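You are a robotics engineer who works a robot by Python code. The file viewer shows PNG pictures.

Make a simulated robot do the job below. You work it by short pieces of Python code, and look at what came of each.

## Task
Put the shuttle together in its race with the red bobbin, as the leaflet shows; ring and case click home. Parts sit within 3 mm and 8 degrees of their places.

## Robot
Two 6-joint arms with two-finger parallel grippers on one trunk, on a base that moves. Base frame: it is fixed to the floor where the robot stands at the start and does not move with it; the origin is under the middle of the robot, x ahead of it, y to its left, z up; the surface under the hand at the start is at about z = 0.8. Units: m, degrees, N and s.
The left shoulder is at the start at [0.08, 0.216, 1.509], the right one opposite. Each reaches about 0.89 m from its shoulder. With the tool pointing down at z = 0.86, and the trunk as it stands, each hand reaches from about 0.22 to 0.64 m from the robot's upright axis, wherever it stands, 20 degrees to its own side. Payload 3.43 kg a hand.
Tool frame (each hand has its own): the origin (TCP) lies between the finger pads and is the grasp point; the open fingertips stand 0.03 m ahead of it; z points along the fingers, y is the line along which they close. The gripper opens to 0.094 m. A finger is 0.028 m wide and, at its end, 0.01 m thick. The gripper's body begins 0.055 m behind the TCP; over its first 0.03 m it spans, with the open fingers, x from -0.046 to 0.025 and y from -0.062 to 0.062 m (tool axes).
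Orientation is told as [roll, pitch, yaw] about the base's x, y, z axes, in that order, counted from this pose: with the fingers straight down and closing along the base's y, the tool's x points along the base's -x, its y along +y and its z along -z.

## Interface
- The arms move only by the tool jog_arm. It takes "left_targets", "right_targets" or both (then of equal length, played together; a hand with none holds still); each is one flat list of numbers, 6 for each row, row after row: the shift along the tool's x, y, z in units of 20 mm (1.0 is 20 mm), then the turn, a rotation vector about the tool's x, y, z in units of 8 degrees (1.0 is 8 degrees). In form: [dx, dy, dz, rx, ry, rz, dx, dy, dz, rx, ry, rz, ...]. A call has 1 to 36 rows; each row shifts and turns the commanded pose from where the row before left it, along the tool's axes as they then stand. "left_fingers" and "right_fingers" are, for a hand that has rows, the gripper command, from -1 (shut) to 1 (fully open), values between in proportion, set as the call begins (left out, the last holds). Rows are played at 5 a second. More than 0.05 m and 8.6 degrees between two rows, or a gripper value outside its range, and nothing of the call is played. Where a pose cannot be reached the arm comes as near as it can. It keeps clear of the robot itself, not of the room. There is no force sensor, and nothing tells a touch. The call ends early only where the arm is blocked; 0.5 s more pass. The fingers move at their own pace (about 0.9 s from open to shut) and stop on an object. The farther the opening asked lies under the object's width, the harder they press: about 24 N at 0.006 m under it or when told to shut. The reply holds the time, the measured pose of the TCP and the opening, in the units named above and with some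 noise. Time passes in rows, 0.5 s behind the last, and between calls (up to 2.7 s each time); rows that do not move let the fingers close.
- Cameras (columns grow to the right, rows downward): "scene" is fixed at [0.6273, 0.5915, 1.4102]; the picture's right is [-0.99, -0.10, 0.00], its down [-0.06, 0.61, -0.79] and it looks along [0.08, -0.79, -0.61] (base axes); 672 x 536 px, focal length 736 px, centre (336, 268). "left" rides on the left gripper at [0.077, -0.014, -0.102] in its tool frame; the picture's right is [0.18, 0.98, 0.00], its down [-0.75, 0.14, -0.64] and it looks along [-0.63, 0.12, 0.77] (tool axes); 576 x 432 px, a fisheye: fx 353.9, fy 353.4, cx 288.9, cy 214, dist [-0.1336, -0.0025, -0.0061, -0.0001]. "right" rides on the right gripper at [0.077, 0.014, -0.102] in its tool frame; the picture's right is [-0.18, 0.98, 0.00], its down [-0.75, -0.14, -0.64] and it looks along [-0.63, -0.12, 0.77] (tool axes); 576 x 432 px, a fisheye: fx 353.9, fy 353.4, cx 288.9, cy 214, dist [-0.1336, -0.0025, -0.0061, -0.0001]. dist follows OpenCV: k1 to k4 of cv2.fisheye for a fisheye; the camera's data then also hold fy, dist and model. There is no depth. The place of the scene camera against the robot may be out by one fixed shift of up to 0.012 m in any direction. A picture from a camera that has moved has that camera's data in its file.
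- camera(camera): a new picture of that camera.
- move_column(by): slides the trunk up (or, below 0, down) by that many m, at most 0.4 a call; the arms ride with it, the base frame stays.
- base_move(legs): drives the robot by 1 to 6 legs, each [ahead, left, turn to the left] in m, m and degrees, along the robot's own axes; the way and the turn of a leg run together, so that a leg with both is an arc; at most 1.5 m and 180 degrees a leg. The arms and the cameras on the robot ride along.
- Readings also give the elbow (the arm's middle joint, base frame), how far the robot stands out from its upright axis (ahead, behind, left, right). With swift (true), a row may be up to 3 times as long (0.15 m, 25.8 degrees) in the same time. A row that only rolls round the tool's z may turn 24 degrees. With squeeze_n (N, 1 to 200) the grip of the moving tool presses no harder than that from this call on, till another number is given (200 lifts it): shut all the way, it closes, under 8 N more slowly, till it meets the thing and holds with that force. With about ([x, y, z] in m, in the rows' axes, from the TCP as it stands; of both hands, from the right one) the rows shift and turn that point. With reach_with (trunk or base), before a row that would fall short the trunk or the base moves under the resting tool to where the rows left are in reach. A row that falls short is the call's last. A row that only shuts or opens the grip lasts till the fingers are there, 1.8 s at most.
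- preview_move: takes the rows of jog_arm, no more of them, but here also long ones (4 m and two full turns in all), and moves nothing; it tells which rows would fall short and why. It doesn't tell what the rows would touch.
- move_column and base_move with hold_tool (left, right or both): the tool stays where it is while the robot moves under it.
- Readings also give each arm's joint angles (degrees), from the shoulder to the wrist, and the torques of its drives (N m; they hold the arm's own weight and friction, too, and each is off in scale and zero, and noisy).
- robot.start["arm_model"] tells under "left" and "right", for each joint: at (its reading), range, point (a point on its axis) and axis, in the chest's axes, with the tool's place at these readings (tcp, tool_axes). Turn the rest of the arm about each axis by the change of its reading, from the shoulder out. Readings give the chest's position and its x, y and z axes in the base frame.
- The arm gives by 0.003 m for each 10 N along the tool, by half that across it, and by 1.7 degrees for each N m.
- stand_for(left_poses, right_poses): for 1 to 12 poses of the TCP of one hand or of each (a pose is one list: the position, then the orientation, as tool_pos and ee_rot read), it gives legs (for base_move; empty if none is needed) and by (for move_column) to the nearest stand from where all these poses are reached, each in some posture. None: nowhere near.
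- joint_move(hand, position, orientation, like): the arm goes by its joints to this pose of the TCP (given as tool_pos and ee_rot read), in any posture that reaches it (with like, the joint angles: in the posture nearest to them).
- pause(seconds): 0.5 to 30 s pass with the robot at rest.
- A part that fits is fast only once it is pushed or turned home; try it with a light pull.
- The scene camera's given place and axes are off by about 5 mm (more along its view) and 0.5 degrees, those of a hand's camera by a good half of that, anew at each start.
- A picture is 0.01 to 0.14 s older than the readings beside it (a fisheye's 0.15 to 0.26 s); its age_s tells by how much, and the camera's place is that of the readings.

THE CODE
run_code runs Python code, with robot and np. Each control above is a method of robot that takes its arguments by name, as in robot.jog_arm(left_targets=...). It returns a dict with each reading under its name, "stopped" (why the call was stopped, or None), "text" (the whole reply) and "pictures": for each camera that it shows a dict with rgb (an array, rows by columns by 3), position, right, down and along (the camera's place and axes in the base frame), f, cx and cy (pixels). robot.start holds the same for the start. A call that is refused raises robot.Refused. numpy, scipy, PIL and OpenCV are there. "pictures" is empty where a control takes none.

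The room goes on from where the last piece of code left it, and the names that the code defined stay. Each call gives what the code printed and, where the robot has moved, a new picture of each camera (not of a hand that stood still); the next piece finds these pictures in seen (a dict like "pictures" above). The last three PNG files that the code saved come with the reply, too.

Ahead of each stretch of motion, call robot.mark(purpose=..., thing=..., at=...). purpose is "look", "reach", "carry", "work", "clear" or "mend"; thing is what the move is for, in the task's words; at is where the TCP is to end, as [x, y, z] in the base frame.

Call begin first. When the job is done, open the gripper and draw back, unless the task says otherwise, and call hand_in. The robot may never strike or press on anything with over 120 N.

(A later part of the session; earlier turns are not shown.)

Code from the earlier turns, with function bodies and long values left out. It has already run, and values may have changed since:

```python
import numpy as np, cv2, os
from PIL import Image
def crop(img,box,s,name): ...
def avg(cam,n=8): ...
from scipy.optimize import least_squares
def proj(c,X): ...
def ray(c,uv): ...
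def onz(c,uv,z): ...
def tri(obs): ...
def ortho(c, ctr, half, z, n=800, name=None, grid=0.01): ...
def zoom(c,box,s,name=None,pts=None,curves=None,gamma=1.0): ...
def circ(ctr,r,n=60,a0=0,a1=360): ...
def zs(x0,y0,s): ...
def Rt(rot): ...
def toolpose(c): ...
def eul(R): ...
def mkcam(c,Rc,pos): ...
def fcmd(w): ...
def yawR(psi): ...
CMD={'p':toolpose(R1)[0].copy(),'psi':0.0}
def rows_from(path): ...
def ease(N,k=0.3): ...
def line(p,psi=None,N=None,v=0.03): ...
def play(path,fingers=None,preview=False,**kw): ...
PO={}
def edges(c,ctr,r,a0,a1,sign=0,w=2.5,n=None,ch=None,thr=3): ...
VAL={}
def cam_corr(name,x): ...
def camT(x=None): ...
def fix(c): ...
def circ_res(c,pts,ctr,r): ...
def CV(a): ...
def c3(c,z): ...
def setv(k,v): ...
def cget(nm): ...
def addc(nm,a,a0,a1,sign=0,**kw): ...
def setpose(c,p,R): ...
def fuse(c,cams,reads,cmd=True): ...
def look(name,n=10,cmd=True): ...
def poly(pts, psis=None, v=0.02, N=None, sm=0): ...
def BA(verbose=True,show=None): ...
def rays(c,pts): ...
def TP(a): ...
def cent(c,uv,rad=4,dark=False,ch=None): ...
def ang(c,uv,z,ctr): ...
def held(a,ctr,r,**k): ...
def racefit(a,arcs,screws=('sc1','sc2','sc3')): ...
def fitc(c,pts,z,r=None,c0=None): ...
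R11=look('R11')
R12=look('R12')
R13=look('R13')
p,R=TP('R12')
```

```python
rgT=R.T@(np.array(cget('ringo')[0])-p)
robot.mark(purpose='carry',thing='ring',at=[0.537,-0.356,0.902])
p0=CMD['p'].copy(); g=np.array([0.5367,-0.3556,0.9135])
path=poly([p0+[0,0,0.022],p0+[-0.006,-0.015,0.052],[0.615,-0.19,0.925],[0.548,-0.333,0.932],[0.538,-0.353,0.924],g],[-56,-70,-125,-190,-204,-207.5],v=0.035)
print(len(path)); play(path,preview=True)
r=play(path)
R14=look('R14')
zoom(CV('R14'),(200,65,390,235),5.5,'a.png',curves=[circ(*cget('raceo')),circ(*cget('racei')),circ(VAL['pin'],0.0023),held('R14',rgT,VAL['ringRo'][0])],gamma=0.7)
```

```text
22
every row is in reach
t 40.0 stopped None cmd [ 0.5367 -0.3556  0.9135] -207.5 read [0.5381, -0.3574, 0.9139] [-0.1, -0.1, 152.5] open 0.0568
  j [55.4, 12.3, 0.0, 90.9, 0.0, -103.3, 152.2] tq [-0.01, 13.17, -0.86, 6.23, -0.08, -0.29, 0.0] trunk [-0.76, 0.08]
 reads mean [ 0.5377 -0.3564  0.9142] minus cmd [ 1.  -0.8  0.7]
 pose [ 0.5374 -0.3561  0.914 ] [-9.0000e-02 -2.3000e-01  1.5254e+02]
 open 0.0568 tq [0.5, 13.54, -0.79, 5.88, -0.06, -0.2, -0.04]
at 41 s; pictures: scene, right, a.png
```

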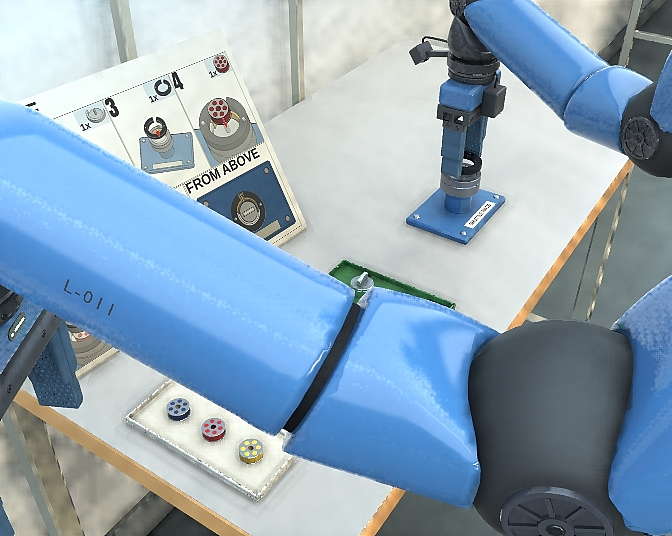

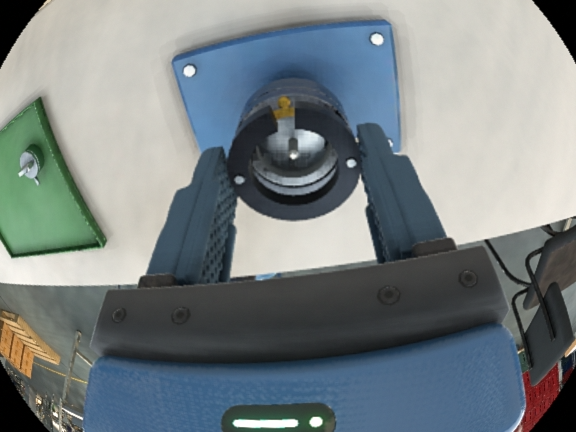

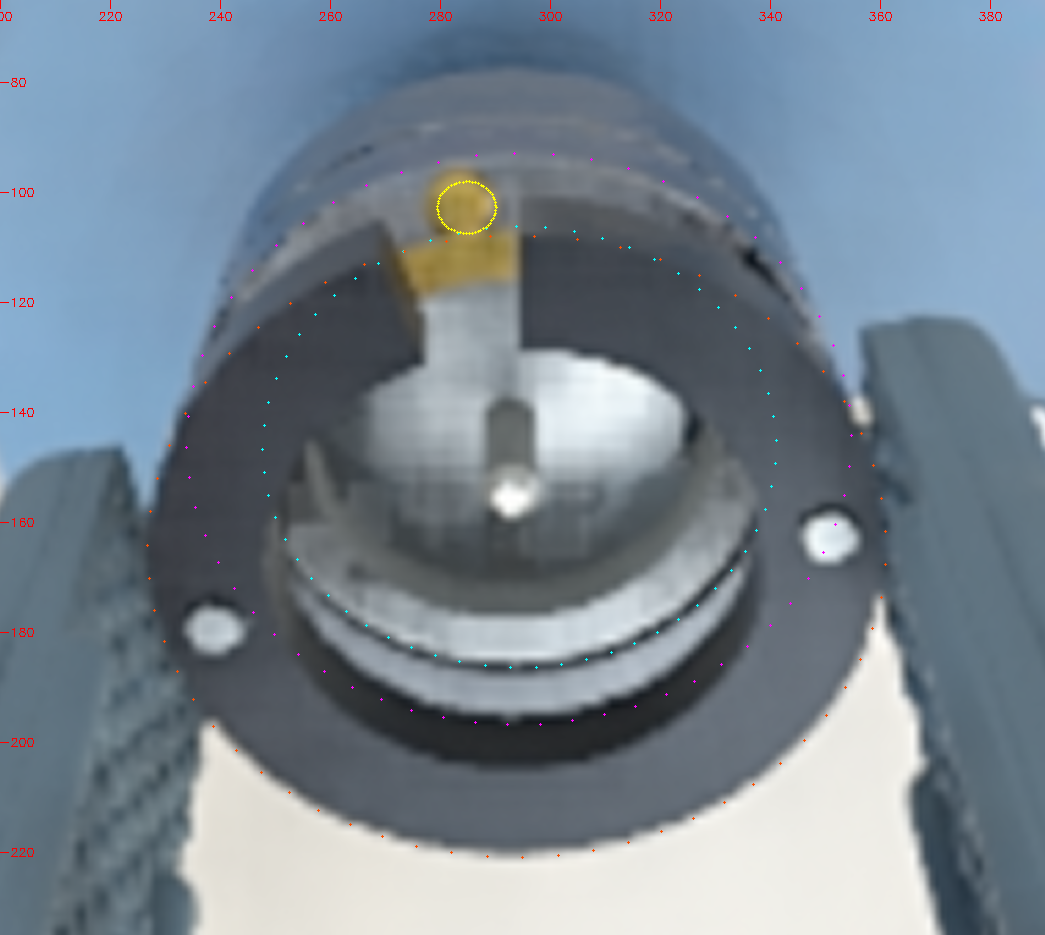

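```python
z14=zs(200,65,5.5)
PO['pin']['R14']=z14(460,208)
PO['post3']={'R10':(295.8,168.3),'S':(460.2,167.4),'R14':z14(512,492)}
racefit('R14',[('racei',100,205,1)],screws=('sc3','sc4'))
print(VAL['post3'],VAL['post3'][:2]-VAL['racec'],VAL['post3'][2]-VAL['racez'])
p,R=TP('R12'); rgT=R.T@(np.array(cget('ringo')[0])-p)
p,R=TP('R14'); rT=R.T@(np.array(cget('racei')[0])-p); print('ring',(rgT*1000).round(2),'race top in tool',(rT*1000).round(2),'world shift',(R@(rT-rgT)*1000).round(2),'p-cmd',((p-CMD['p'])*1000).round(2))
d=VAL['pin'][:2]-VAL['racec']; print(np.degrees(np.arctan2(d[1],d[0])),np.hypot(*d),eul(R))
for uv in (z14(389,253),z14(424,362),z14(520,238),z14(520,349)): print(ang(camT(),uv,rgT[2],rgT))
```

```text
big post R1 [-0.4 -1. ]
  big pin R10 [ 0.9 -0.2]
  fing 0.094 1 -1 [-0.4 -1.7]
  circ raceo R0 7 0.2 0.52
  circ racei R10 20 0.12 0.65
  circ ringb R12 8 -0.27 0.69
cost 123.9 1807
camR [ 2.86 -2.07 -0.24 -2.07 -1.88 -3.57] +- [0.4  0.26 0.77 1.22 1.79 1.37]
fing [13.68 29.98  0.7   0.11] +- [0.16 0.49 0.21 0.28]
racec [ 535.79 -355.46] +- [0.28 0.26]
racez [870.97] +- [0.83]
raceRi [22.18] +- [0.09]
raceRo [28.8] +- [0.1]
pin [ 558.62 -367.64  873.41] +- [0.31 0.29 0.84]
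vR14 [-0.2  -0.28 -0.48 -0.01  0.08  0.01] +- [0.4  0.37 0.46 0.98 0.99 0.98]
[ 0.53668143 -0.3558862   0.87688072] [ 0.00088939 -0.00042242] [0.00591485]
ring [-0.7   0.09 23.97] race top in tool [-1.51 -0.11 42.53] world shift [ -0.67   0.61 -18.56] p-cmd [ 0.5  -0.79 -0.01]
-28.08074568084471 0.02587140315926512 [-8.58631312e-02 -2.30139906e-01  1.52539267e+02]
(np.float64(0.0291), np.float64(-8.2))
(np.float64(0.0199), np.float64(-10.0))
(np.float64(0.0287), np.float64(10.3))
(np.float64(0.0197), np.float64(10.5))
at 41 s; pictures: none, as the robot has not moved
```

```python
p=CMD['p']+[-0.0006,0.0005,0]; s=CMD['psi']
r=play([(p+[0,0,-dz],s) for dz in (0.001,0.0035,0.006,0.008,0.009)])
R15=look('R15')
zoom(CV('R15'),(200,65,390,235),5.5,'a.png',curves=[circ(*cget('raceo')),circ(*cget('racei')),circ(VAL['pin'],0.0023),held('R15',rgT,VAL['ringRo'][0])],gamma=0.7)
S15=avg('scene',4); zoom(S15,(425,135,495,205),12,'b.png',gamma=0.7)
```

```text
t 41.8 stopped None cmd [ 0.5361 -0.3551  0.9045] -207.5 read [0.5358, -0.358, 0.9058] [-0.1, -0.2, 152.5] open 0.0568
  j [55.4, 12.0, 0.0, 89.6, 0.0, -101.8, 152.1] tq [0.8, 13.89, -0.64, 6.05, -0.04, -0.23, -0.07] trunk [-0.76, 0.08]
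 reads mean [ 0.5362 -0.3577  0.9045] minus cmd [ 0.1 -2.6 -0. ]
 pose [ 0.5362 -0.3568  0.9045] [-1.1000e-01 -1.4000e-01  1.5248e+02]
 open 0.0568 tq [0.36, 13.22, -1.11, 6.23, -0.11, -0.21, -0.01]
at 42 s; pictures: scene, right, a.png, b.png
```

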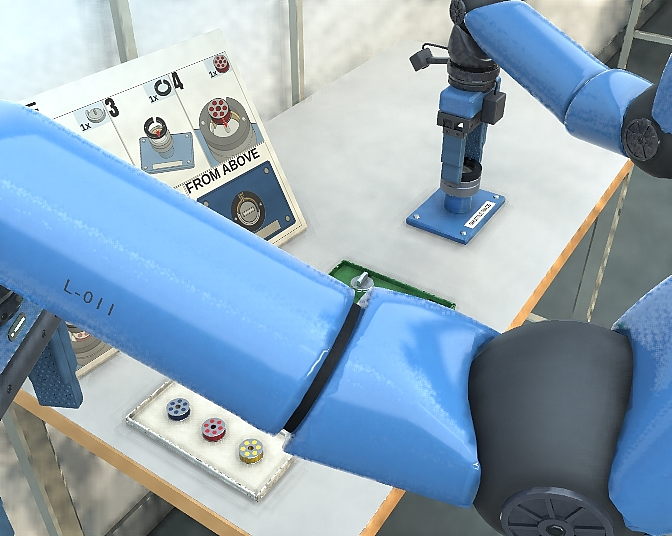

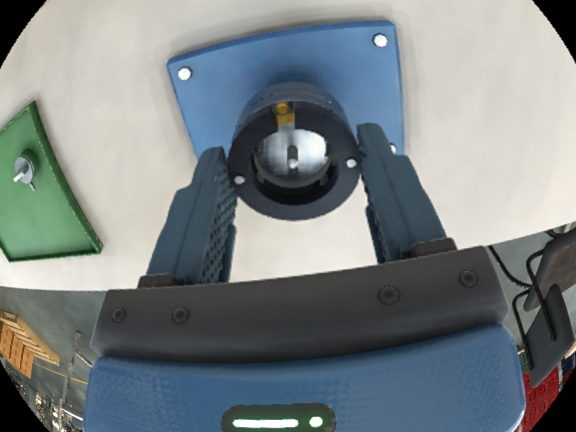

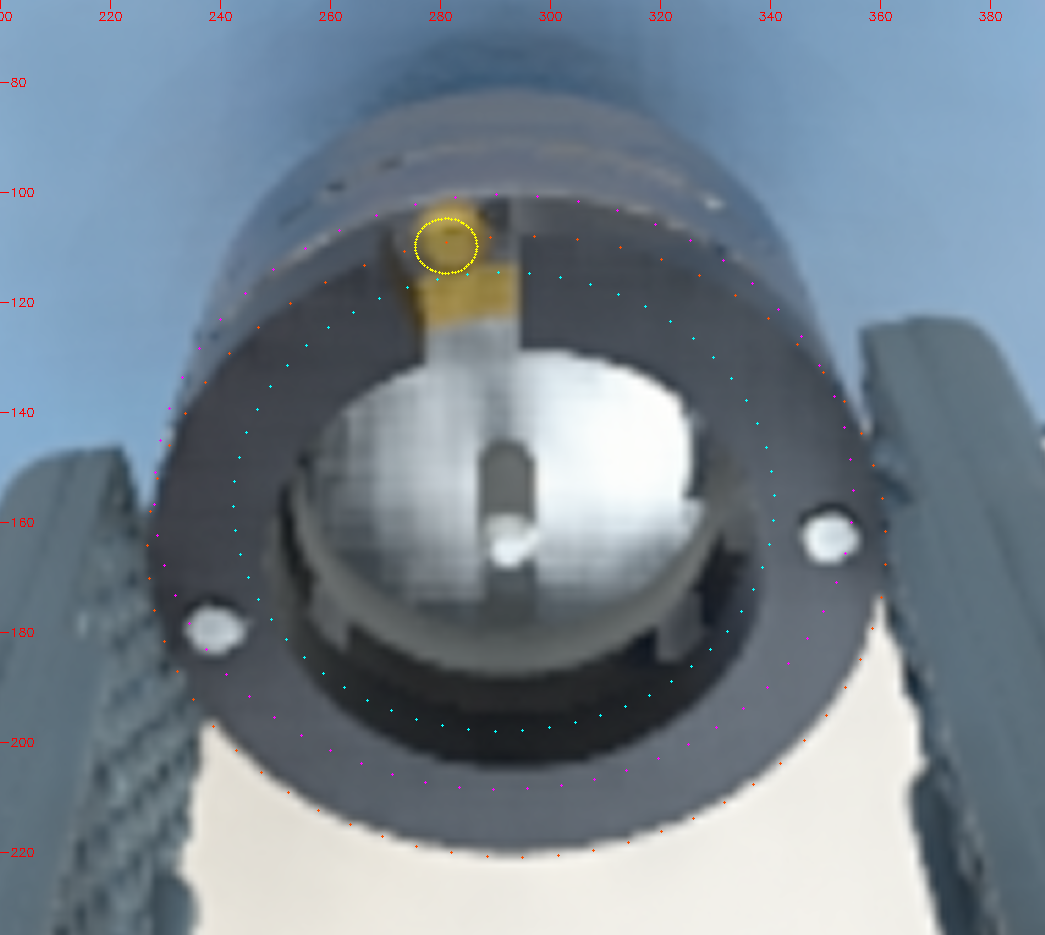

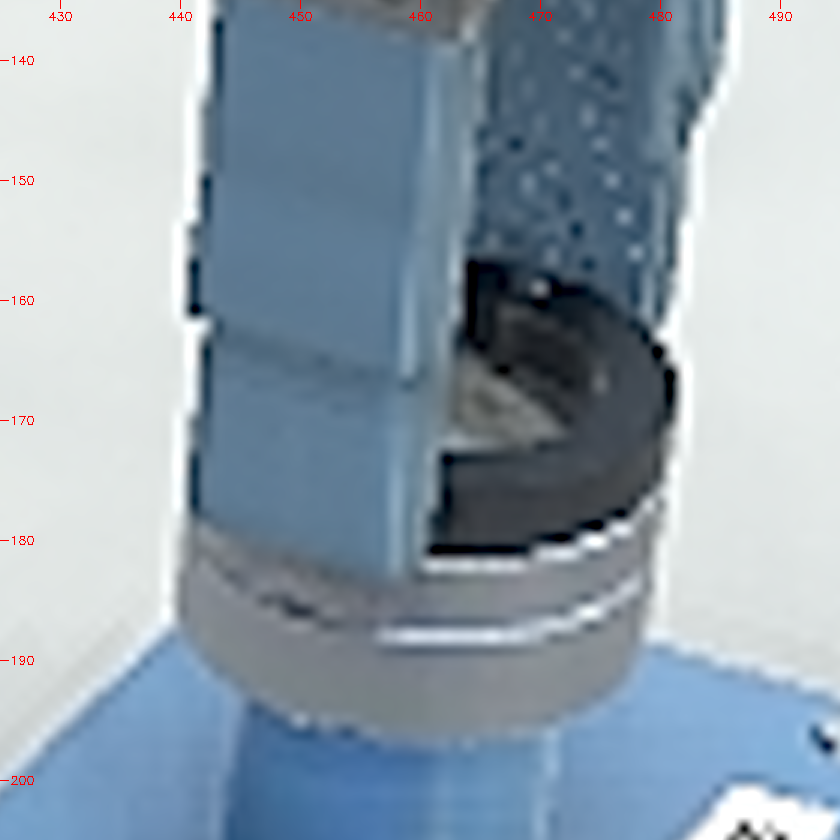

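```python
PO['pin']['R15']=z14(451,241); PO['post3']['R15']=z14(510,539)
racefit('R15',[],screws=('sc3','sc4'))
p,R=TP('R12'); rgT=R.T@(np.array(cget('ringo')[0])-p)
p,R=TP('R15'); rT=R.T@(np.array(cget('racei')[0])-p); print('ring',(rgT*1000).round(2),'race top in tool',(rT*1000).round(2),'world shift',(R@(rT-rgT)*1000).round(2),'p-cmd',((p-CMD['p'])*1000).round(2))
```

```text
big post R1 [-0.4 -1. ]
  big pin R10 [ 0.9 -0.2]
  fing 0.094 1 -1 [-0.3 -1.7]
  circ raceo R0 7 0.2 0.52
  circ racei R10 20 0.12 0.65
  circ ringb R12 8 -0.27 0.69
cost 126.3 1827
camR [ 2.84 -2.09 -0.13 -1.83 -2.02 -3.76] +- [0.38 0.25 0.76 1.16 1.77 1.35]
fing [13.68 29.97  0.68  0.12] +- [0.16 0.49 0.2  0.28]
racec [ 535.82 -355.61] +- [0.24 0.24]
racez [870.82] +- [0.8]
raceRi [22.19] +- [0.08]
raceRo [28.82] +- [0.09]
pin [ 558.68 -367.77  873.27] +- [0.25 0.25 0.8 ]
vR15 [ 0.03  0.48 -0.21  0.2  -0.06  0.12] +- [0.33 0.34 0.43 0.98 0.98 0.98]
ring [-0.75  0.06 24.06] race top in tool [-0.59 -0.39 33.46] world shift [ 0.34  0.35 -9.39] p-cmd [ 0.1  -1.23 -0.22]
at 42 s; pictures: none, as the robot has not moved
```

```python
robot.mark(purpose='work',thing='ring',at=[0.536,-0.355,0.9025])
p=CMD['p']+[0.0003,0.0004,0]; s=CMD['psi']; zc=CMD['p'][2]-0.0018
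r=play([(p+[0,0,-dz],s) for dz in (0.0006,0.0018,0.0035,0.0055,0.0072,0.0085)])
R16=look('R16',cmd=False)
print([cent(R16,proj(camT(),rgT)+d,7) for d in ([-55,10],[56,-6])],[cent(R15,proj(camT(),rgT)+d,7) for d in ([-55,10],[56,-6])])
zoom(CV('R16'),(200,65,390,235),5.5,'a.png',curves=[circ(*cget('raceo')),circ(VAL['pin'],0.0023),held('R16',rgT,VAL['ringRo'][0])],gamma=0.7)
S16=avg('scene',4); zoom(S16,(425,135,495,205),12,'b.png',gamma=0.7)
```

```text
t 43.7 stopped None cmd [ 0.5364 -0.3547  0.896 ] -207.5 read [0.5367, -0.3571, 0.9029] [0.0, 0.0, 152.5] open 0.0568
  j [55.4, 12.1, 0.0, 89.1, 0.0, -101.2, 152.1] tq [-0.7, 7.11, -0.76, 1.69, 0.23, -0.12, 0.0] trunk [-0.76, 0.08]
 reads mean [ 0.5374 -0.3564  0.9023] minus cmd [ 1.  -1.7  6.3]
 pose [ 0.5374 -0.3564  0.9023] [ 6.0000e-02 -0.0000e+00  1.5251e+02]
 open 0.0568 tq [-0.31, 7.38, -0.89, 1.72, 0.28, -0.17, -0.08]
[(np.float64(238.97387355137178), np.float64(179.84314886352016)), (np.float64(350.5283716026081), np.float64(163.01600331608725))] [(np.float64(239.23063744090183), np.float64(179.697242738094)), (np.float64(350.51764196764225), np.float64(163.02590873188296))]
at 44 s; pictures: scene, a.png, b.png
```

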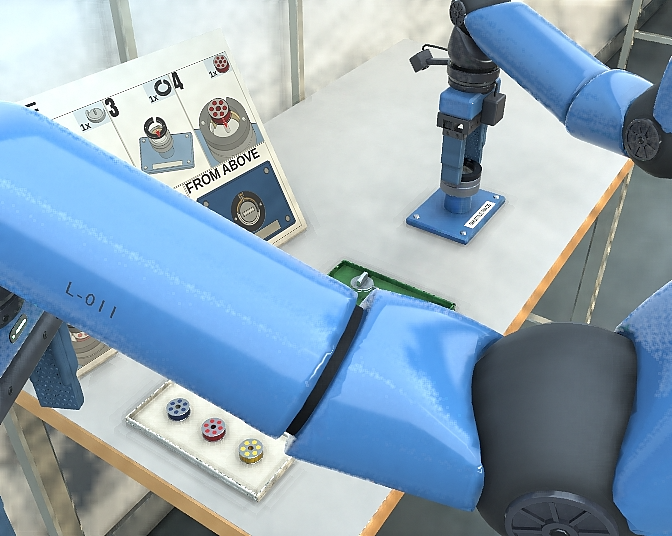

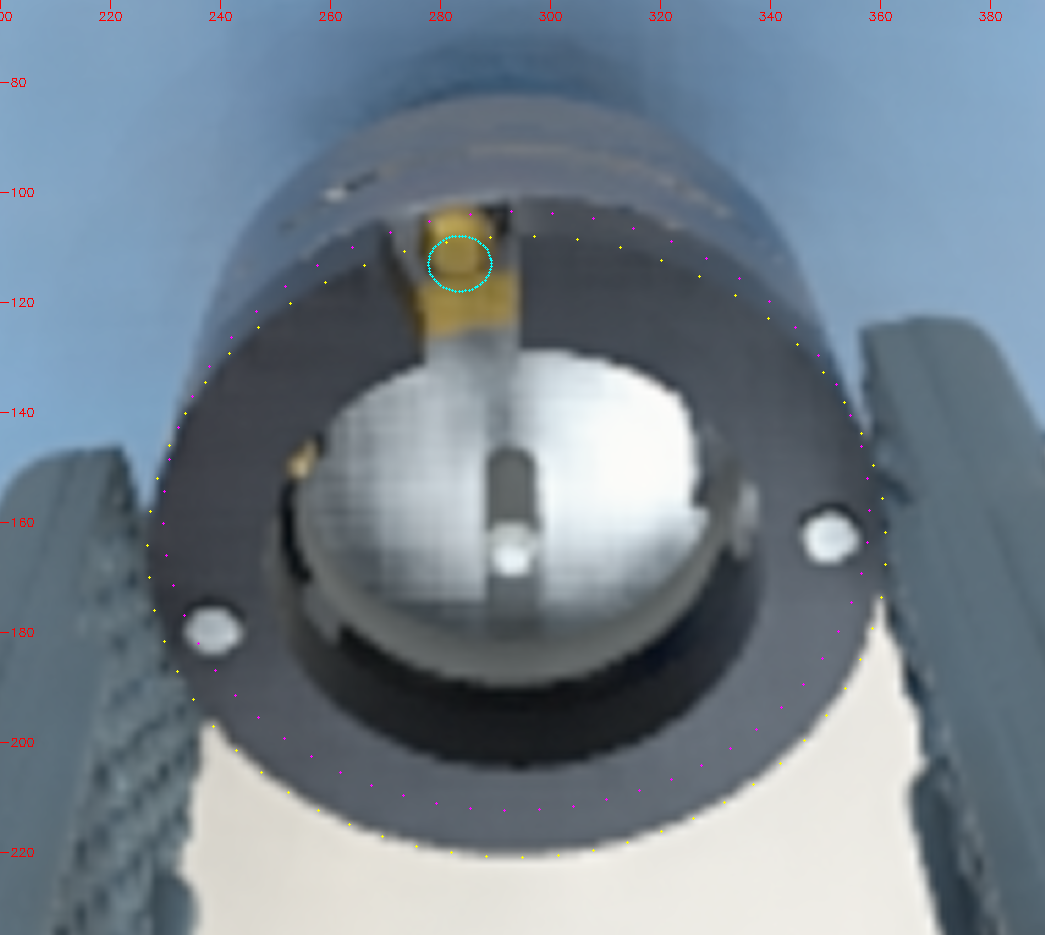

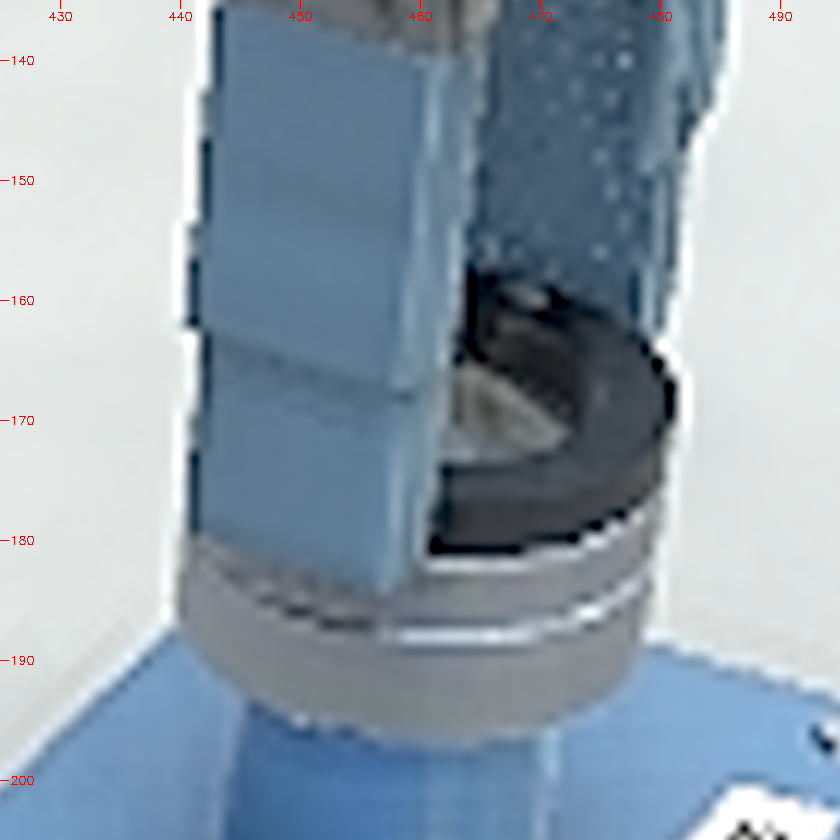

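```python
p=CMD['p'].copy(); s=CMD['psi']
r=play([(p+[0,0,-dz],s) for dz in (0.0025,0.005)])
def feat(c): return [np.round(cent(c,q,7),2) for q in ((239,179.8),(350.5,163))]+[np.round(cent(c,cent(c,q,9),6),2) for q in ((184,75),(381,42))]
cA=avg('right',6)
r=play([(np.array([p[0],p[1],z]),s) for z in (0.894,0.898,0.9015,0.904,0.9055)])
R17=look('R17',cmd=False)
for c in (R15,R16,cA,R17): print(feat(c))
zoom(CV('R17'),(200,65,390,235),5.5,'a.png',gamma=0.7)
S17=avg('scene',4); zoom(S17,(425,135,495,205),12,'b.png',gamma=0.7)
```

```text
t 44.8 stopped None cmd [ 0.5364 -0.3547  0.891 ] -207.5 read [0.5362, -0.3561, 0.9033] [0.0, 0.2, 152.5] open 0.0568
  j [55.4, 12.1, 0.0, 88.6, 0.1, -100.7, 152.1] tq [-0.22, 4.35, -0.77, -1.46, 0.37, 0.02, -0.07] trunk [-0.76, 0.08]
t 46.4 stopped None cmd [ 0.5364 -0.3547  0.9055] -207.5 read [0.5377, -0.3565, 0.9053] [0.0, -0.2, 152.5] open 0.0568
  j [55.3, 12.0, 0.0, 89.8, 0.0, -102.0, 152.2] tq [0.8, 13.92, -0.74, 5.93, -0.05, -0.13, -0.03] trunk [-0.76, 0.08]
 reads mean [ 0.5371 -0.3563  0.905 ] minus cmd [ 0.7 -1.6 -0.5]
 pose [ 0.5371 -0.3563  0.905 ] [-6.0000e-02 -1.2000e-01  1.5252e+02]
 open 0.0568 tq [0.64, 13.4, -1.07, 5.97, -0.09, -0.18, -0.07]
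[array([239.23, 179.7 ]), array([350.52, 163.03]), array([183.65,  74.25]), array([381.3 ,  41.55])]
[array([238.97, 179.84]), array([350.53, 163.02]), array([182.76,  75.35]), array([382.07,  42.09])]
[array([238.81, 181.14]), array([350.85, 164.13]), array([182.44,  76.03]), array([382.23,  42.36])]
[array([238.66, 181.25]), array([350.74, 164.52]), array([185.7 ,  73.45]), array([382.07,  41.43])]
at 47 s; pictures: scene, a.png, b.png
```

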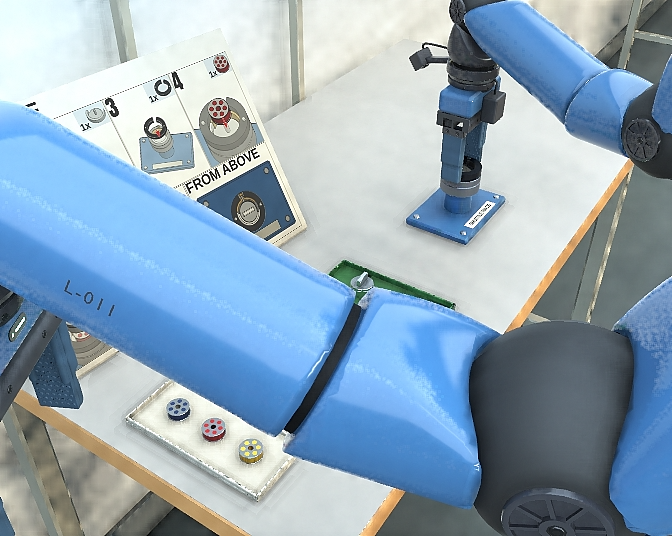

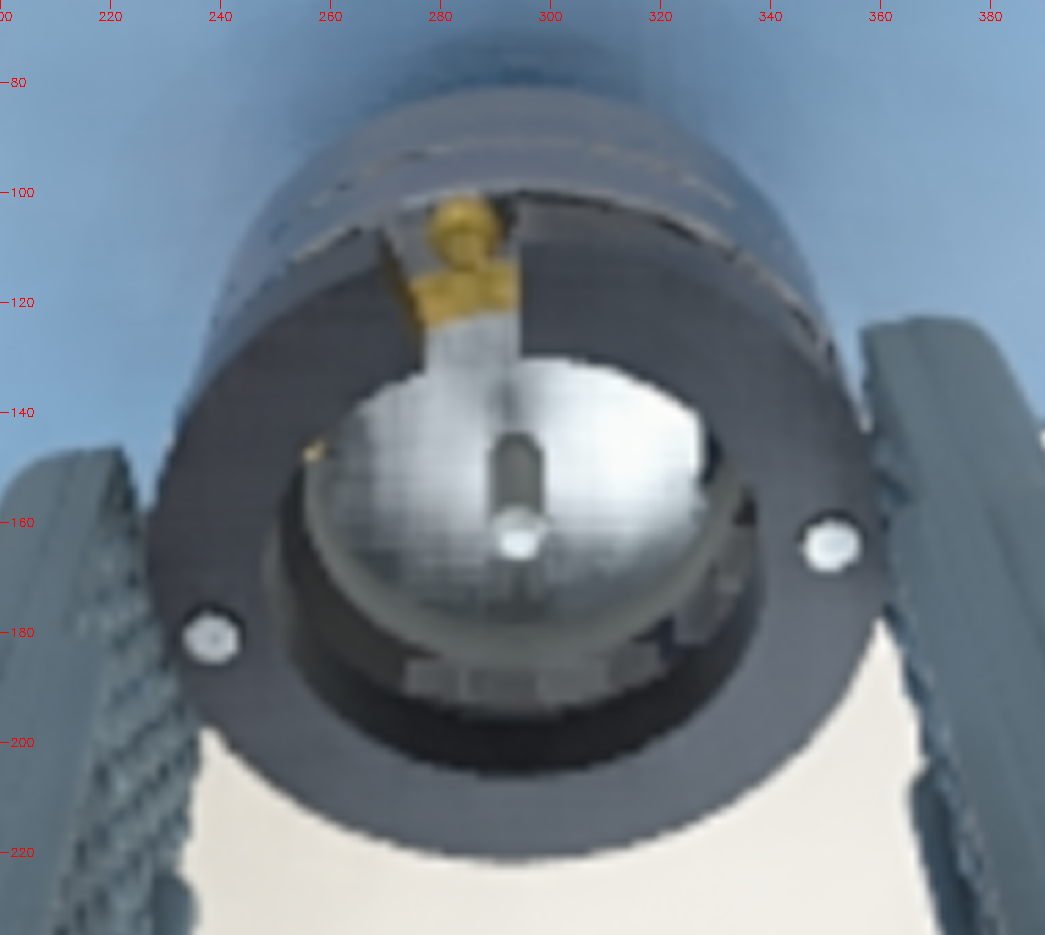

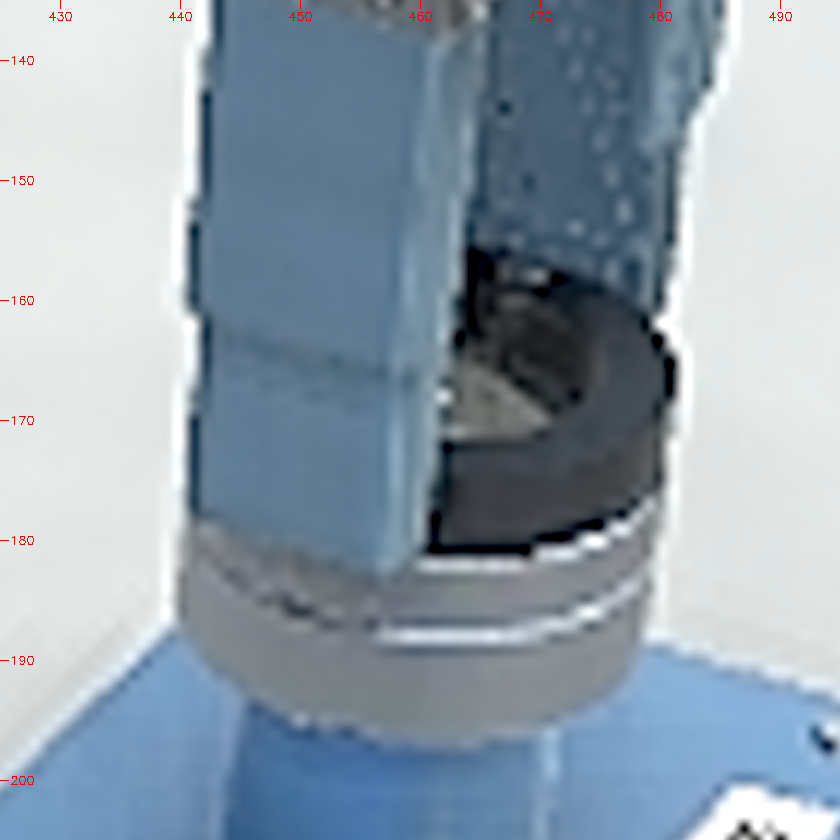

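```python
def relfit(c,obs,p0,R):
    # hand position from known world points seen in picture c
    def cam(p): return fix(setpose(c,p,R))
    s=least_squares(lambda p:np.concatenate([proj(cam(p),X)-uv for X,uv in obs]),p0,x_scale=0.001)
    return s.x,s.fun.round(1)
def wpts(c,post0,pin0=None):
    o=[(VAL['sc3'],cent(c,cent(c,(184,75),9),6)),(VAL['sc4'],cent(c,cent(c,(381,42),9),6)),(VAL['post3'],post0)]
    if pin0: o.append((VAL['pin'],pin0))
    return o
for nm,c,po,pi in (('15',R15,z14(510,539),z14(451,241)),('16',R16,z14(513,548),z14(458,248)),('17',R17,z14(519,533),z14(463,231))):
    p,e=relfit(c,wpts(c,po,pi),c['tp'],c['tR']); R=c['tR']
    ct=camT(); s1=cent(c,(239,180),7); s2=cent(c,(350.5,163.5),7)
    dz=VAL['stud1'][2]/2+VAL['stud2'][2]/2-VAL['ringz'][0]
    zz=rgT[2]-(0.0011 if nm=='17' else 0)
    rt=(onz(ct,s1,zz-dz)+onz(ct,s2,zz-dz))/2; rt[2]=zz
    w=p+R@rt; print(nm,p.round(4),e,'ringT',(rt*1000).round(2),'ring-race',((w-np.array(cget('raceo')[0]))*1000).round(2))
```

```text
15 [ 0.536  -0.3562  0.9038] [ 0.  -0.  -0.4 -0.3 -0.1  0.3  0.3 -0. ] ringT [-0.78  0.07 24.06] ring-race [-0.52 -0.18  8.91]
16 [ 0.5361 -0.3557  0.9021] [ 0.4 -0.3 -0.2 -0.2  0.2  0.4 -0.2 -0.1] ringT [-0.8   0.   24.06] ring-race [-0.43  0.23  7.21]
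17 [ 0.5365 -0.3554  0.905 ] [-0.3 -0.1 -0.4 -0.4  0.2 -0.2  0.3  0.5] ringT [-0.82 -0.04 22.96] ring-race [-0.04  0.63 11.24]
at 47 s; pictures: none, as the robot has not moved
```

```python
robot.mark(purpose='mend',thing='ring',at=[0.536,-0.355,0.9015])
s=CMD['psi']; xy=[0.5365,-0.355]
r=play([(np.array([*xy,z]),s) for z in (0.909,0.915,0.918,0.918,0.914,0.909,0.905,0.902,0.8995,0.897,0.895,0.8932)])
R18=look('R18',cmd=False)
print(feat(R18))
zoom(CV('R18'),(200,65,390,235),5.5,'a.png',gamma=0.7)
```

```text
t 49.6 stopped None cmd [ 0.5365 -0.355   0.8932] -207.5 read [0.5365, -0.3567, 0.9018] [0.0, 0.1, 152.6] open 0.0568
  j [55.4, 12.1, 0.0, 88.7, 0.0, -100.9, 152.1] tq [-0.16, 5.85, -0.86, -0.07, 0.45, -0.15, -0.07] trunk [-0.76, 0.08]
 reads mean [ 0.5368 -0.3558  0.9022] minus cmd [ 0.3 -0.8  9. ]
 pose [ 0.5368 -0.3558  0.9022] [1.0000e-02 8.0000e-02 1.5258e+02]
 open 0.0568 tq [-0.46, 5.89, -0.65, 0.02, 0.37, -0.06, -0.08]
[array([238.65, 181.2 ]), array([350.79, 164.54]), array([182.71,  76.01]), array([382.62,  42.9 ])]
at 50 s; pictures: scene, right, a.png
```

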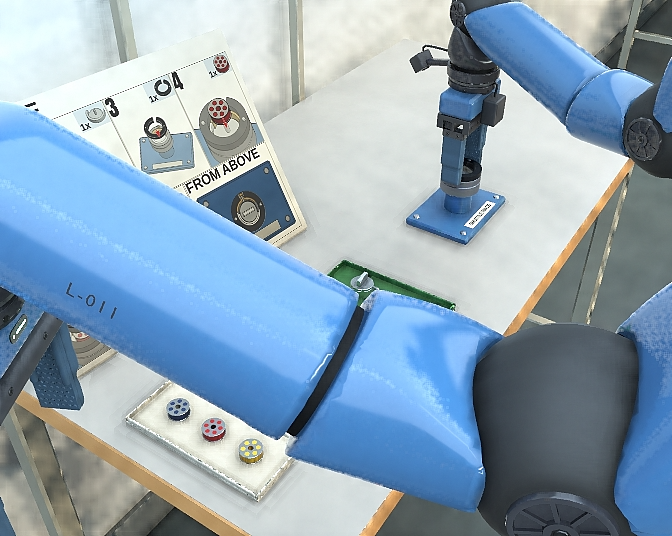

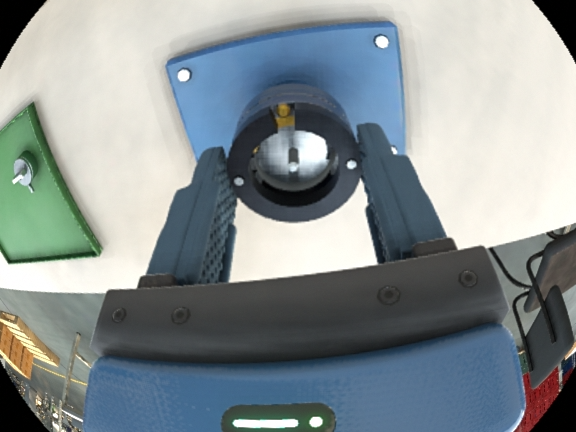

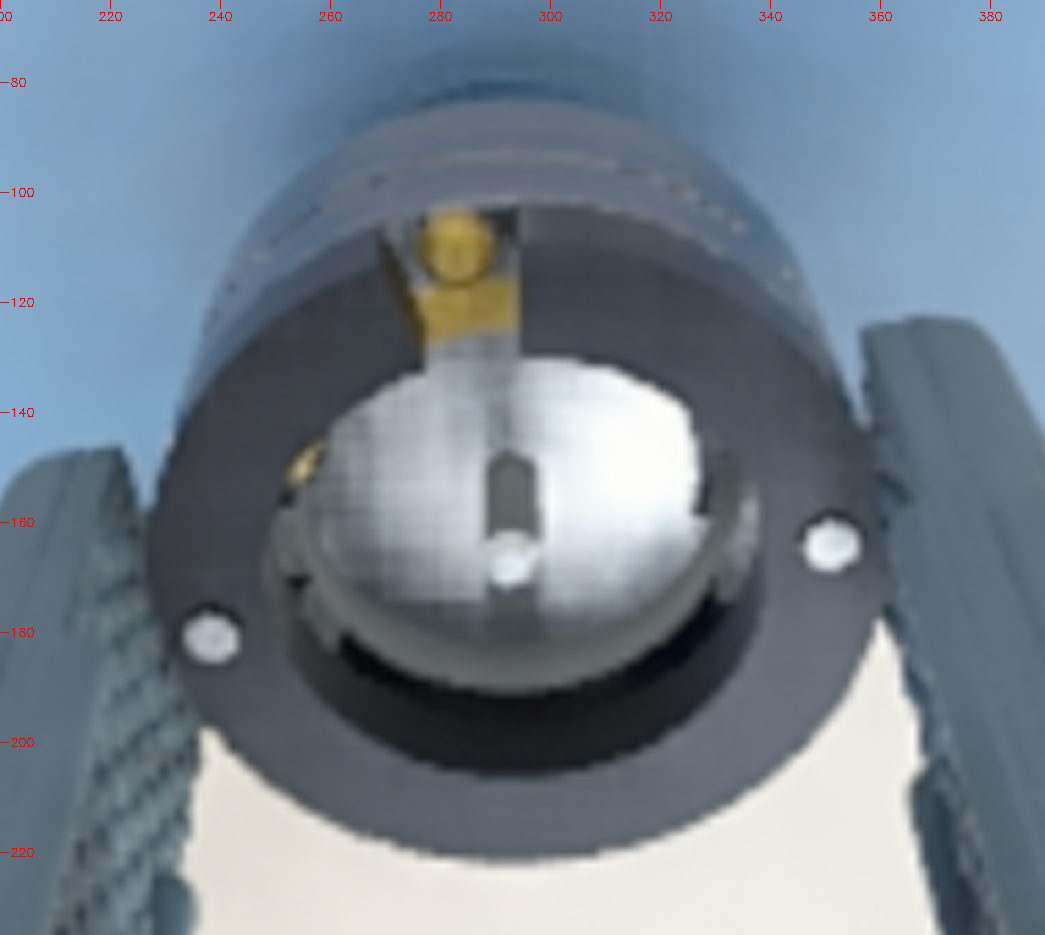

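```python
robot.mark(purpose='work',thing='ring',at=[0.536,-0.355,0.9025])
r=play([(np.array([*xy,z]),s) for z in (0.896,0.899,0.901,0.9022,0.9029)])
R19=look('R19',cmd=False)
print(feat(R19))
for nm,c,po,pi in (('18',R18,None,None),('19',R19,None,None)):
    print(nm,cent(c,(292.5,167),4),cent(c,(283,110),6,ch=[1,0,-1]))
zoom(CV('R19'),(200,65,390,235),5.5,'a.png',gamma=0.7)
```

```text
t 51.2 stopped None cmd [ 0.5365 -0.355   0.9029] -207.5 read [0.5366, -0.3567, 0.9018] [0.0, 0.0, 152.6] open 0.0568
  j [55.3, 11.7, 0.0, 89.6, 0.0, -101.3, 152.2] tq [-0.82, 13.15, -1.11, 6.93, 0.2, -0.87, -0.09] trunk [-0.76, 0.08]
 reads mean [ 0.5369 -0.3558  0.9022] minus cmd [ 0.4 -0.8 -0.7]
 pose [ 0.5369 -0.3558  0.9022] [ 5.0000e-02 -4.0000e-02  1.5253e+02]
 open 0.0568 tq [-0.35, 13.54, -0.89, 6.49, 0.36, -0.8, -0.09]
[array([238.75, 181.23]), array([350.74, 164.5 ]), array([182.66,  75.73]), array([382.64,  42.61])]
18 (np.float64(293.2819449679608), np.float64(167.89777610252543)) (np.float64(283.2445011612455), np.float64(108.33443248009739))
19 (np.float64(293.18751326558873), np.float64(167.99123713111555)) (np.float64(283.0674423612086), np.float64(108.48743152997676))
at 52 s; pictures: scene, a.png
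```

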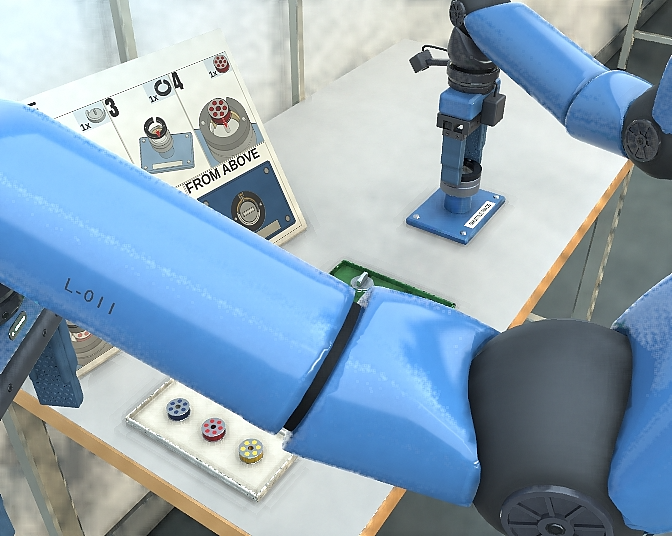

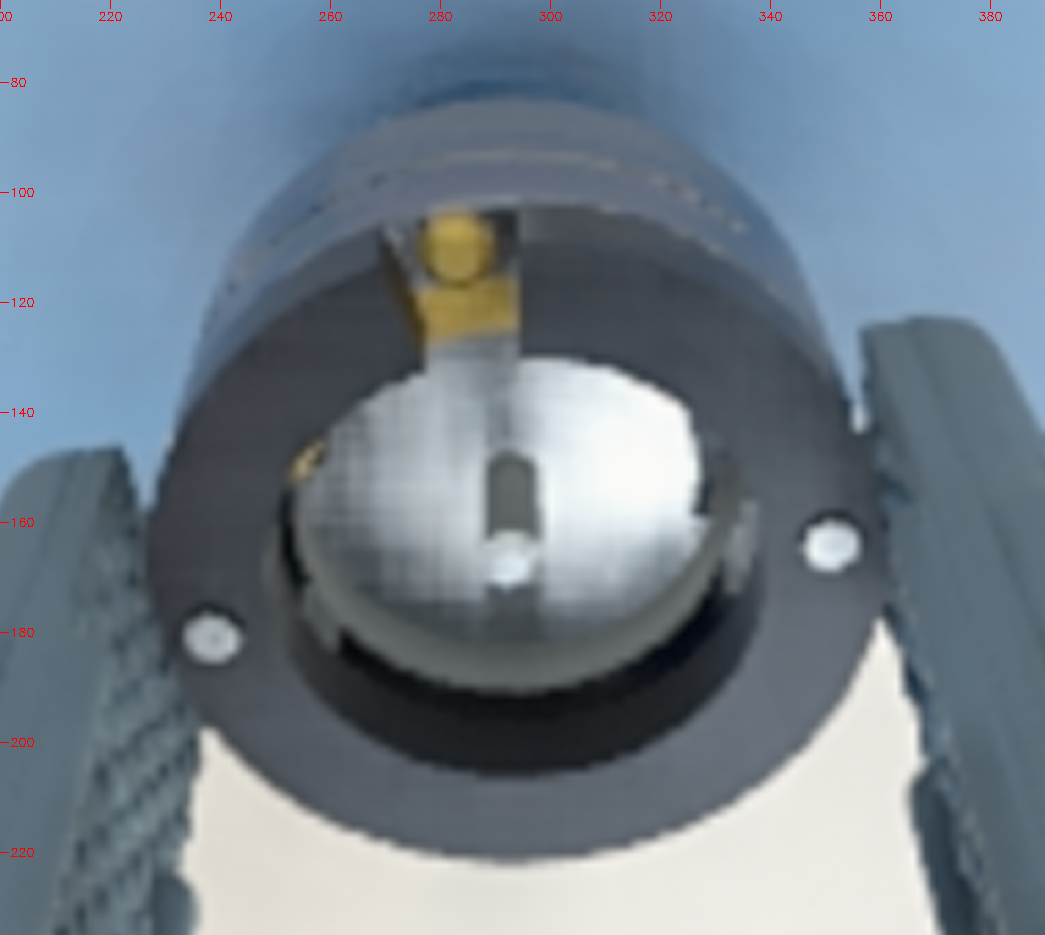

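```python
robot.mark(purpose='clear',thing='ring',at=[0.536,-0.355,0.93])
r=play([(CMD['p']+[0,0,-0.0005],CMD['psi'])],fingers=fcmd(0.068))
R20=look('R20')
PO['pin']['R20']=cent(R20,(283,110),6,ch=[1,0,-1]); print(PO['pin'].pop('R20'))
racefit('R20',[],screws=('sc3','sc4'))
rt=c3(VAL['racec'],VAL['racez'][0]+VAL['ringz'][0]-VAL['trayz'][0])
zoom(CV('R20'),(200,65,390,235),5.5,'a.png',curves=[circ(rt,VAL['ringRo'][0]),circ(rt,VAL['ringRi'][0])],gamma=0.7)
print(VAL['red'],VAL['blue'],VAL['yel'])
```

```text
t 52.7 stopped None cmd [ 0.5365 -0.355   0.9024] -207.5 read [0.5374, -0.3561, 0.902] [0.1, 0.0, 152.5] open 0.0678
  j [55.3, 11.8, 0.0, 89.6, 0.0, -101.4, 152.2] tq [0.51, 13.89, -0.9, 5.81, -0.1, -0.19, -0.09] trunk [-0.76, 0.08]
 reads mean [ 0.5375 -0.3555  0.9022] minus cmd [ 1.  -0.5 -0.2]
 pose [ 0.5372 -0.3553  0.9022] [ 4.0000e-02 -4.0000e-02  1.5253e+02]
 open 0.0678 tq [0.5, 13.17, -1.09, 5.98, -0.11, -0.18, -0.03]
(np.float64(285.12155725668794), np.float64(106.0184780745235))
  big post R1 [-0.4 -1. ]
  big pin R10 [ 0.9 -0.2]
  fing 0.094 1 -1 [-0.3 -1.7]
  circ raceo R0 7 0.2 0.52
  circ racei R10 20 0.12 0.65
  circ ringb R12 8 -0.27 0.69
cost 127.1 1891
camR [ 2.77 -2.11 -0.02 -1.8  -2.09 -3.95] +- [0.38 0.25 0.76 1.15 1.76 1.35]
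fing [13.67 29.96  0.65  0.11] +- [0.16 0.49 0.2  0.28]
racec [ 535.92 -355.68] +- [0.22 0.22]
racez [870.68] +- [0.78]
raceRi [22.2] +- [0.08]
raceRo [28.83] +- [0.09]
pin [ 558.79 -367.84  873.13] +- [0.24 0.24 0.78]
vR20 [-0.44  0.21  0.01  0.07  0.15  0.01] +- [0.34 0.33 0.43 0.99 0.99 0.98]
[0.79843691 0.10212989 0.81268708] [0.84265562 0.07920085 0.81238761] [0.7543759  0.12507675 0.81258682]
at 53 s; pictures: scene, right, a.png
```

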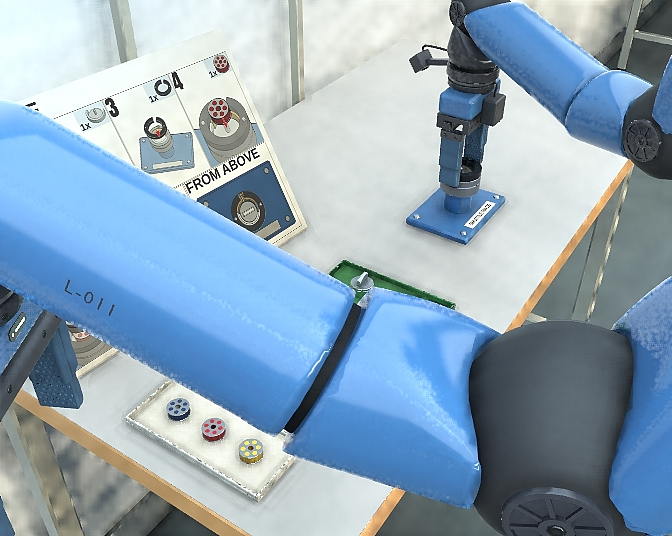

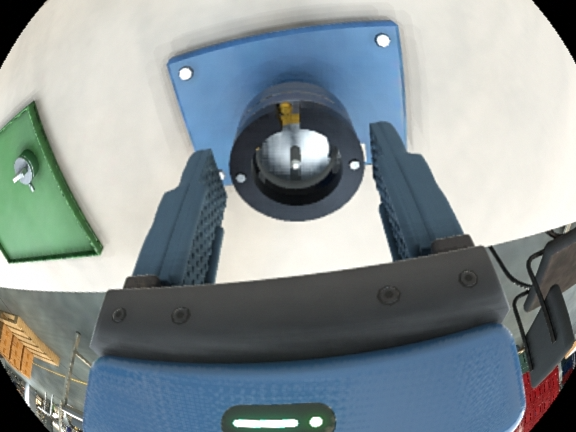

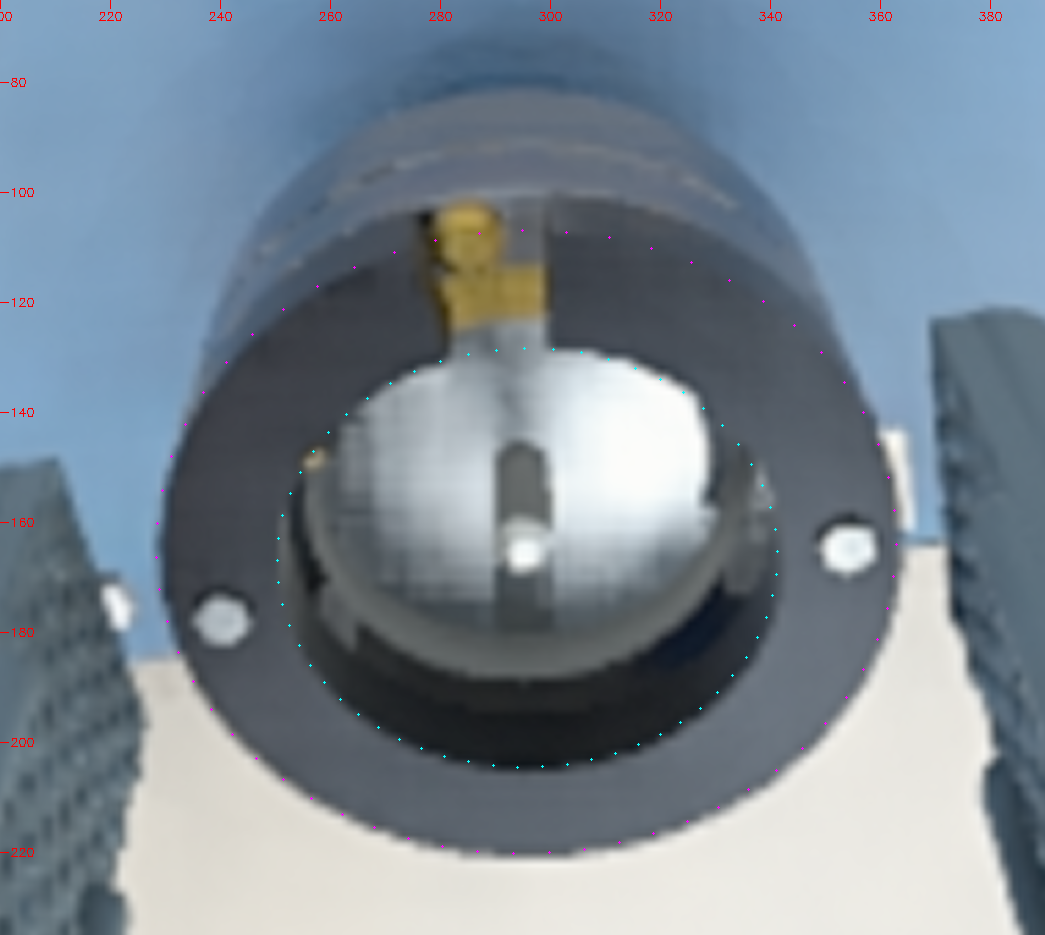

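```python
dzs=VAL['stud1'][2]/2+VAL['stud2'][2]/2-VAL['ringz'][0]; th=VAL['ringz'][0]-VAL['trayz'][0]
def ringpose(c,obs,s1,s2):
    p,e=relfit(c,obs,c['tp'],c['tR']); cc=fix(setpose(c,p,c['tR']))
    z=VAL['racez'][0]+th
    A=onz(cc,cent(c,s1,7),z+dzs);B=onz(cc,cent(c,s2,7),z+dzs); d=B-A
    e1=edges(cc,c3(VAL['racec'],z),0.0289,100,205,1,w=3); e2=edges(cc,c3(VAL['racec'],z),0.01938,-75,-42,-1,w=3); e3=edges(cc,c3(VAL['racec'],z),0.01938,-12,20,-1,w=3)
    X1=np.array([onz(cc,q,z)[:2] for q in e1]); X2=np.array([onz(cc,q,z)[:2] for q in np.vstack([e2,e3])])
    s=least_squares(lambda v:np.r_[np.linalg.norm(X1-v,axis=1)-VAL['ringRo'][0],np.linalg.norm(X2-v,axis=1)-VAL['ringRi'][0]],VAL['racec'],x_scale=0.001)
    print('hand',p.round(4),e,'studs ctr',(((A+B)/2)[:2]-VAL['racec']).round(4)*1000,'edge ctr',(s.x-VAL['racec']).round(4)*1000,'dir',(np.degrees(np.arctan2(d[1],d[0]))+90).round(1),np.linalg.norm(d).round(4))
for c,po,s1,s2 in ((R16,z14(513,548),(239,180),(350,163)),(R18,z14(512,558),(239,181),(350,164)),(R19,z14(512,558),(239,181),(350,164)),(R20,z14(525,545),(240,178),(354,165))):
    ringpose(c,wpts(c,po),s1,s2)
a=zoom(R19,(262,92,312,140),11,gamma=0.6); b=zoom(R20,(262,92,312,140),11,gamma=0.6); Image.fromarray(np.hstack([a,b])).save('a.png')
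```

```text
hand [ 0.5363 -0.3559  0.9022] [ 0.3 -0.3 -0.3 -0.3  0.   0.4] studs ctr [-0.3  0. ] edge ctr [-0.1 -0.1] dir -27.6 0.0483
hand [ 0.5364 -0.3561  0.9012] [ 0.1 -0.2 -0.3 -0.2  0.2  0.3] studs ctr [-0.2 -0. ] edge ctr [ 0.1 -0.2] dir -27.6 0.0483
hand [ 0.5364 -0.356   0.9011] [-0.  -0.1 -0.4 -0.2  0.3  0.2] studs ctr [-0.2  0. ] edge ctr [ 0.1 -0.2] dir -27.6 0.0483
hand [ 0.5366 -0.355   0.9023] [ 0.1 -0.1 -0.1 -0.1 -0.   0.2] studs ctr [-0.8  0. ] edge ctr [-0.7  0. ] dir -29.9 0.049
at 53 s; pictures: a.png
```

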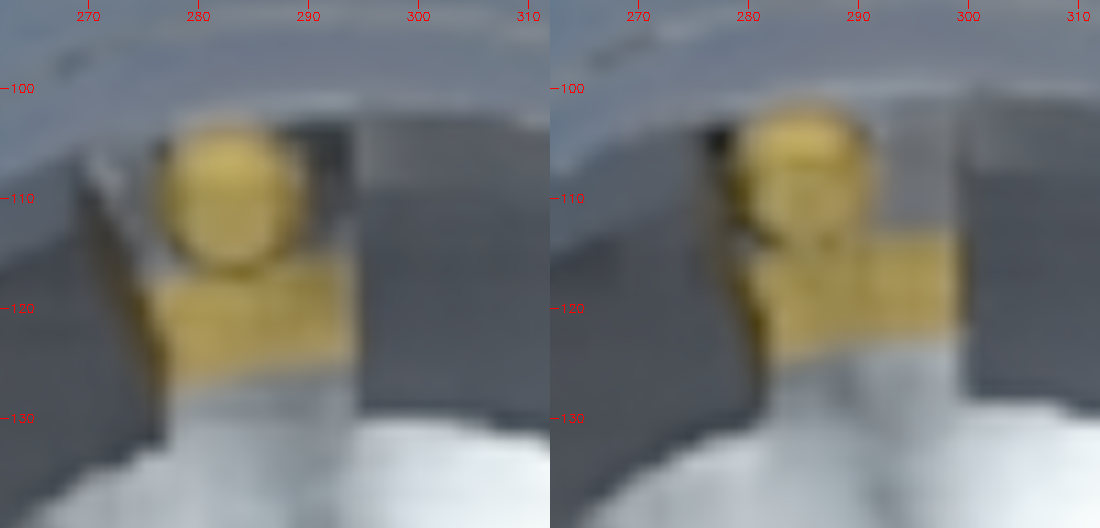

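```python
S20=avg('scene',8)
ims=[zoom(c,(455,148,490,192),12,gamma=0.55) for c in (S16,S20,S17)]
Image.fromarray(np.hstack(ims)).save('a.png')
for nm,c in (('15',S15),('16',S16),('17',S17),('20',S20)):
    g=c['rgb'].mean(2); print(nm,'col 477',g[156:168,477].round(0),'col466',g[168:184,466].round(0))
a=zoom(R19,(215,85,375,230),3.8,gamma=0.55); b=zoom(R20,(217,83,377,228),3.8,gamma=0.55); Image.fromarray(np.hstack([a,b])).save('b.png')
for c,po in ((R19,z14(512,558)),(R20,z14(525,545))):
    p,e=relfit(c,wpts(c,po),c['tp'],c['tR']); cc=fix(setpose(c,p,c['tR'])); z=VAL['racez'][0]+th
    e1=edges(cc,c3(VAL['racec'],z),0.0289,100,205,1,w=3); e2=np.vstack([edges(cc,c3(VAL['racec'],z),0.01938,a,b,-1,w=3) for a,b in((-75,-45),(-12,20))]); e3=edges(cc,c3(VAL['racec'],z),0.01938,110,195,1,w=3)
    print([ (fitc(cc,e,z,c0=VAL['racec'])[0]-np.r_[VAL['racec'],0]).round(5)*1000 for e in (e1,np.vstack([e2,e3]))])
```

```text
15 col 477 [64. 58. 55. 55. 63. 44. 31. 38. 38. 38. 42. 44.] col466 [ 68.  46.  70.  69.  81.  29.  38.  37.  35.  36.  35.  36.  34.   6.
 194. 105.]
16 col 477 [57. 61. 58. 50. 49. 61. 51. 30. 34. 40. 36. 42.] col466 [ 66.  40.  51.  58.  69.  80.  35.  44.  45.  33.  34.  34.  33.  10.
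 155. 105.]
17 col 477 [62. 47. 45. 49. 27. 30. 32. 36. 35. 40. 42. 45.] col466 [ 54.  70.  66.  69.  30.  39.  38.  37.  37.  36.  36.  39.  27.   5.
 191. 107.]
20 col 477 [64. 45. 46. 43. 42. 30. 30. 35. 37. 36. 40. 42.] col466 [ 54.  49.  70.  69.  94.  32.  36.  44.  38.  36.  36.  36.  36.   4.
 192. 105.]
[array([ 0.19, -0.26, 28.96]), array([ 1.00e-02, -1.60e-01,  1.94e+01])]
[array([-5.60e-01, -1.00e-02,  2.92e+01]), array([-0.64, -0.08, 19.61])]
at 53 s; pictures: a.png, b.png
```

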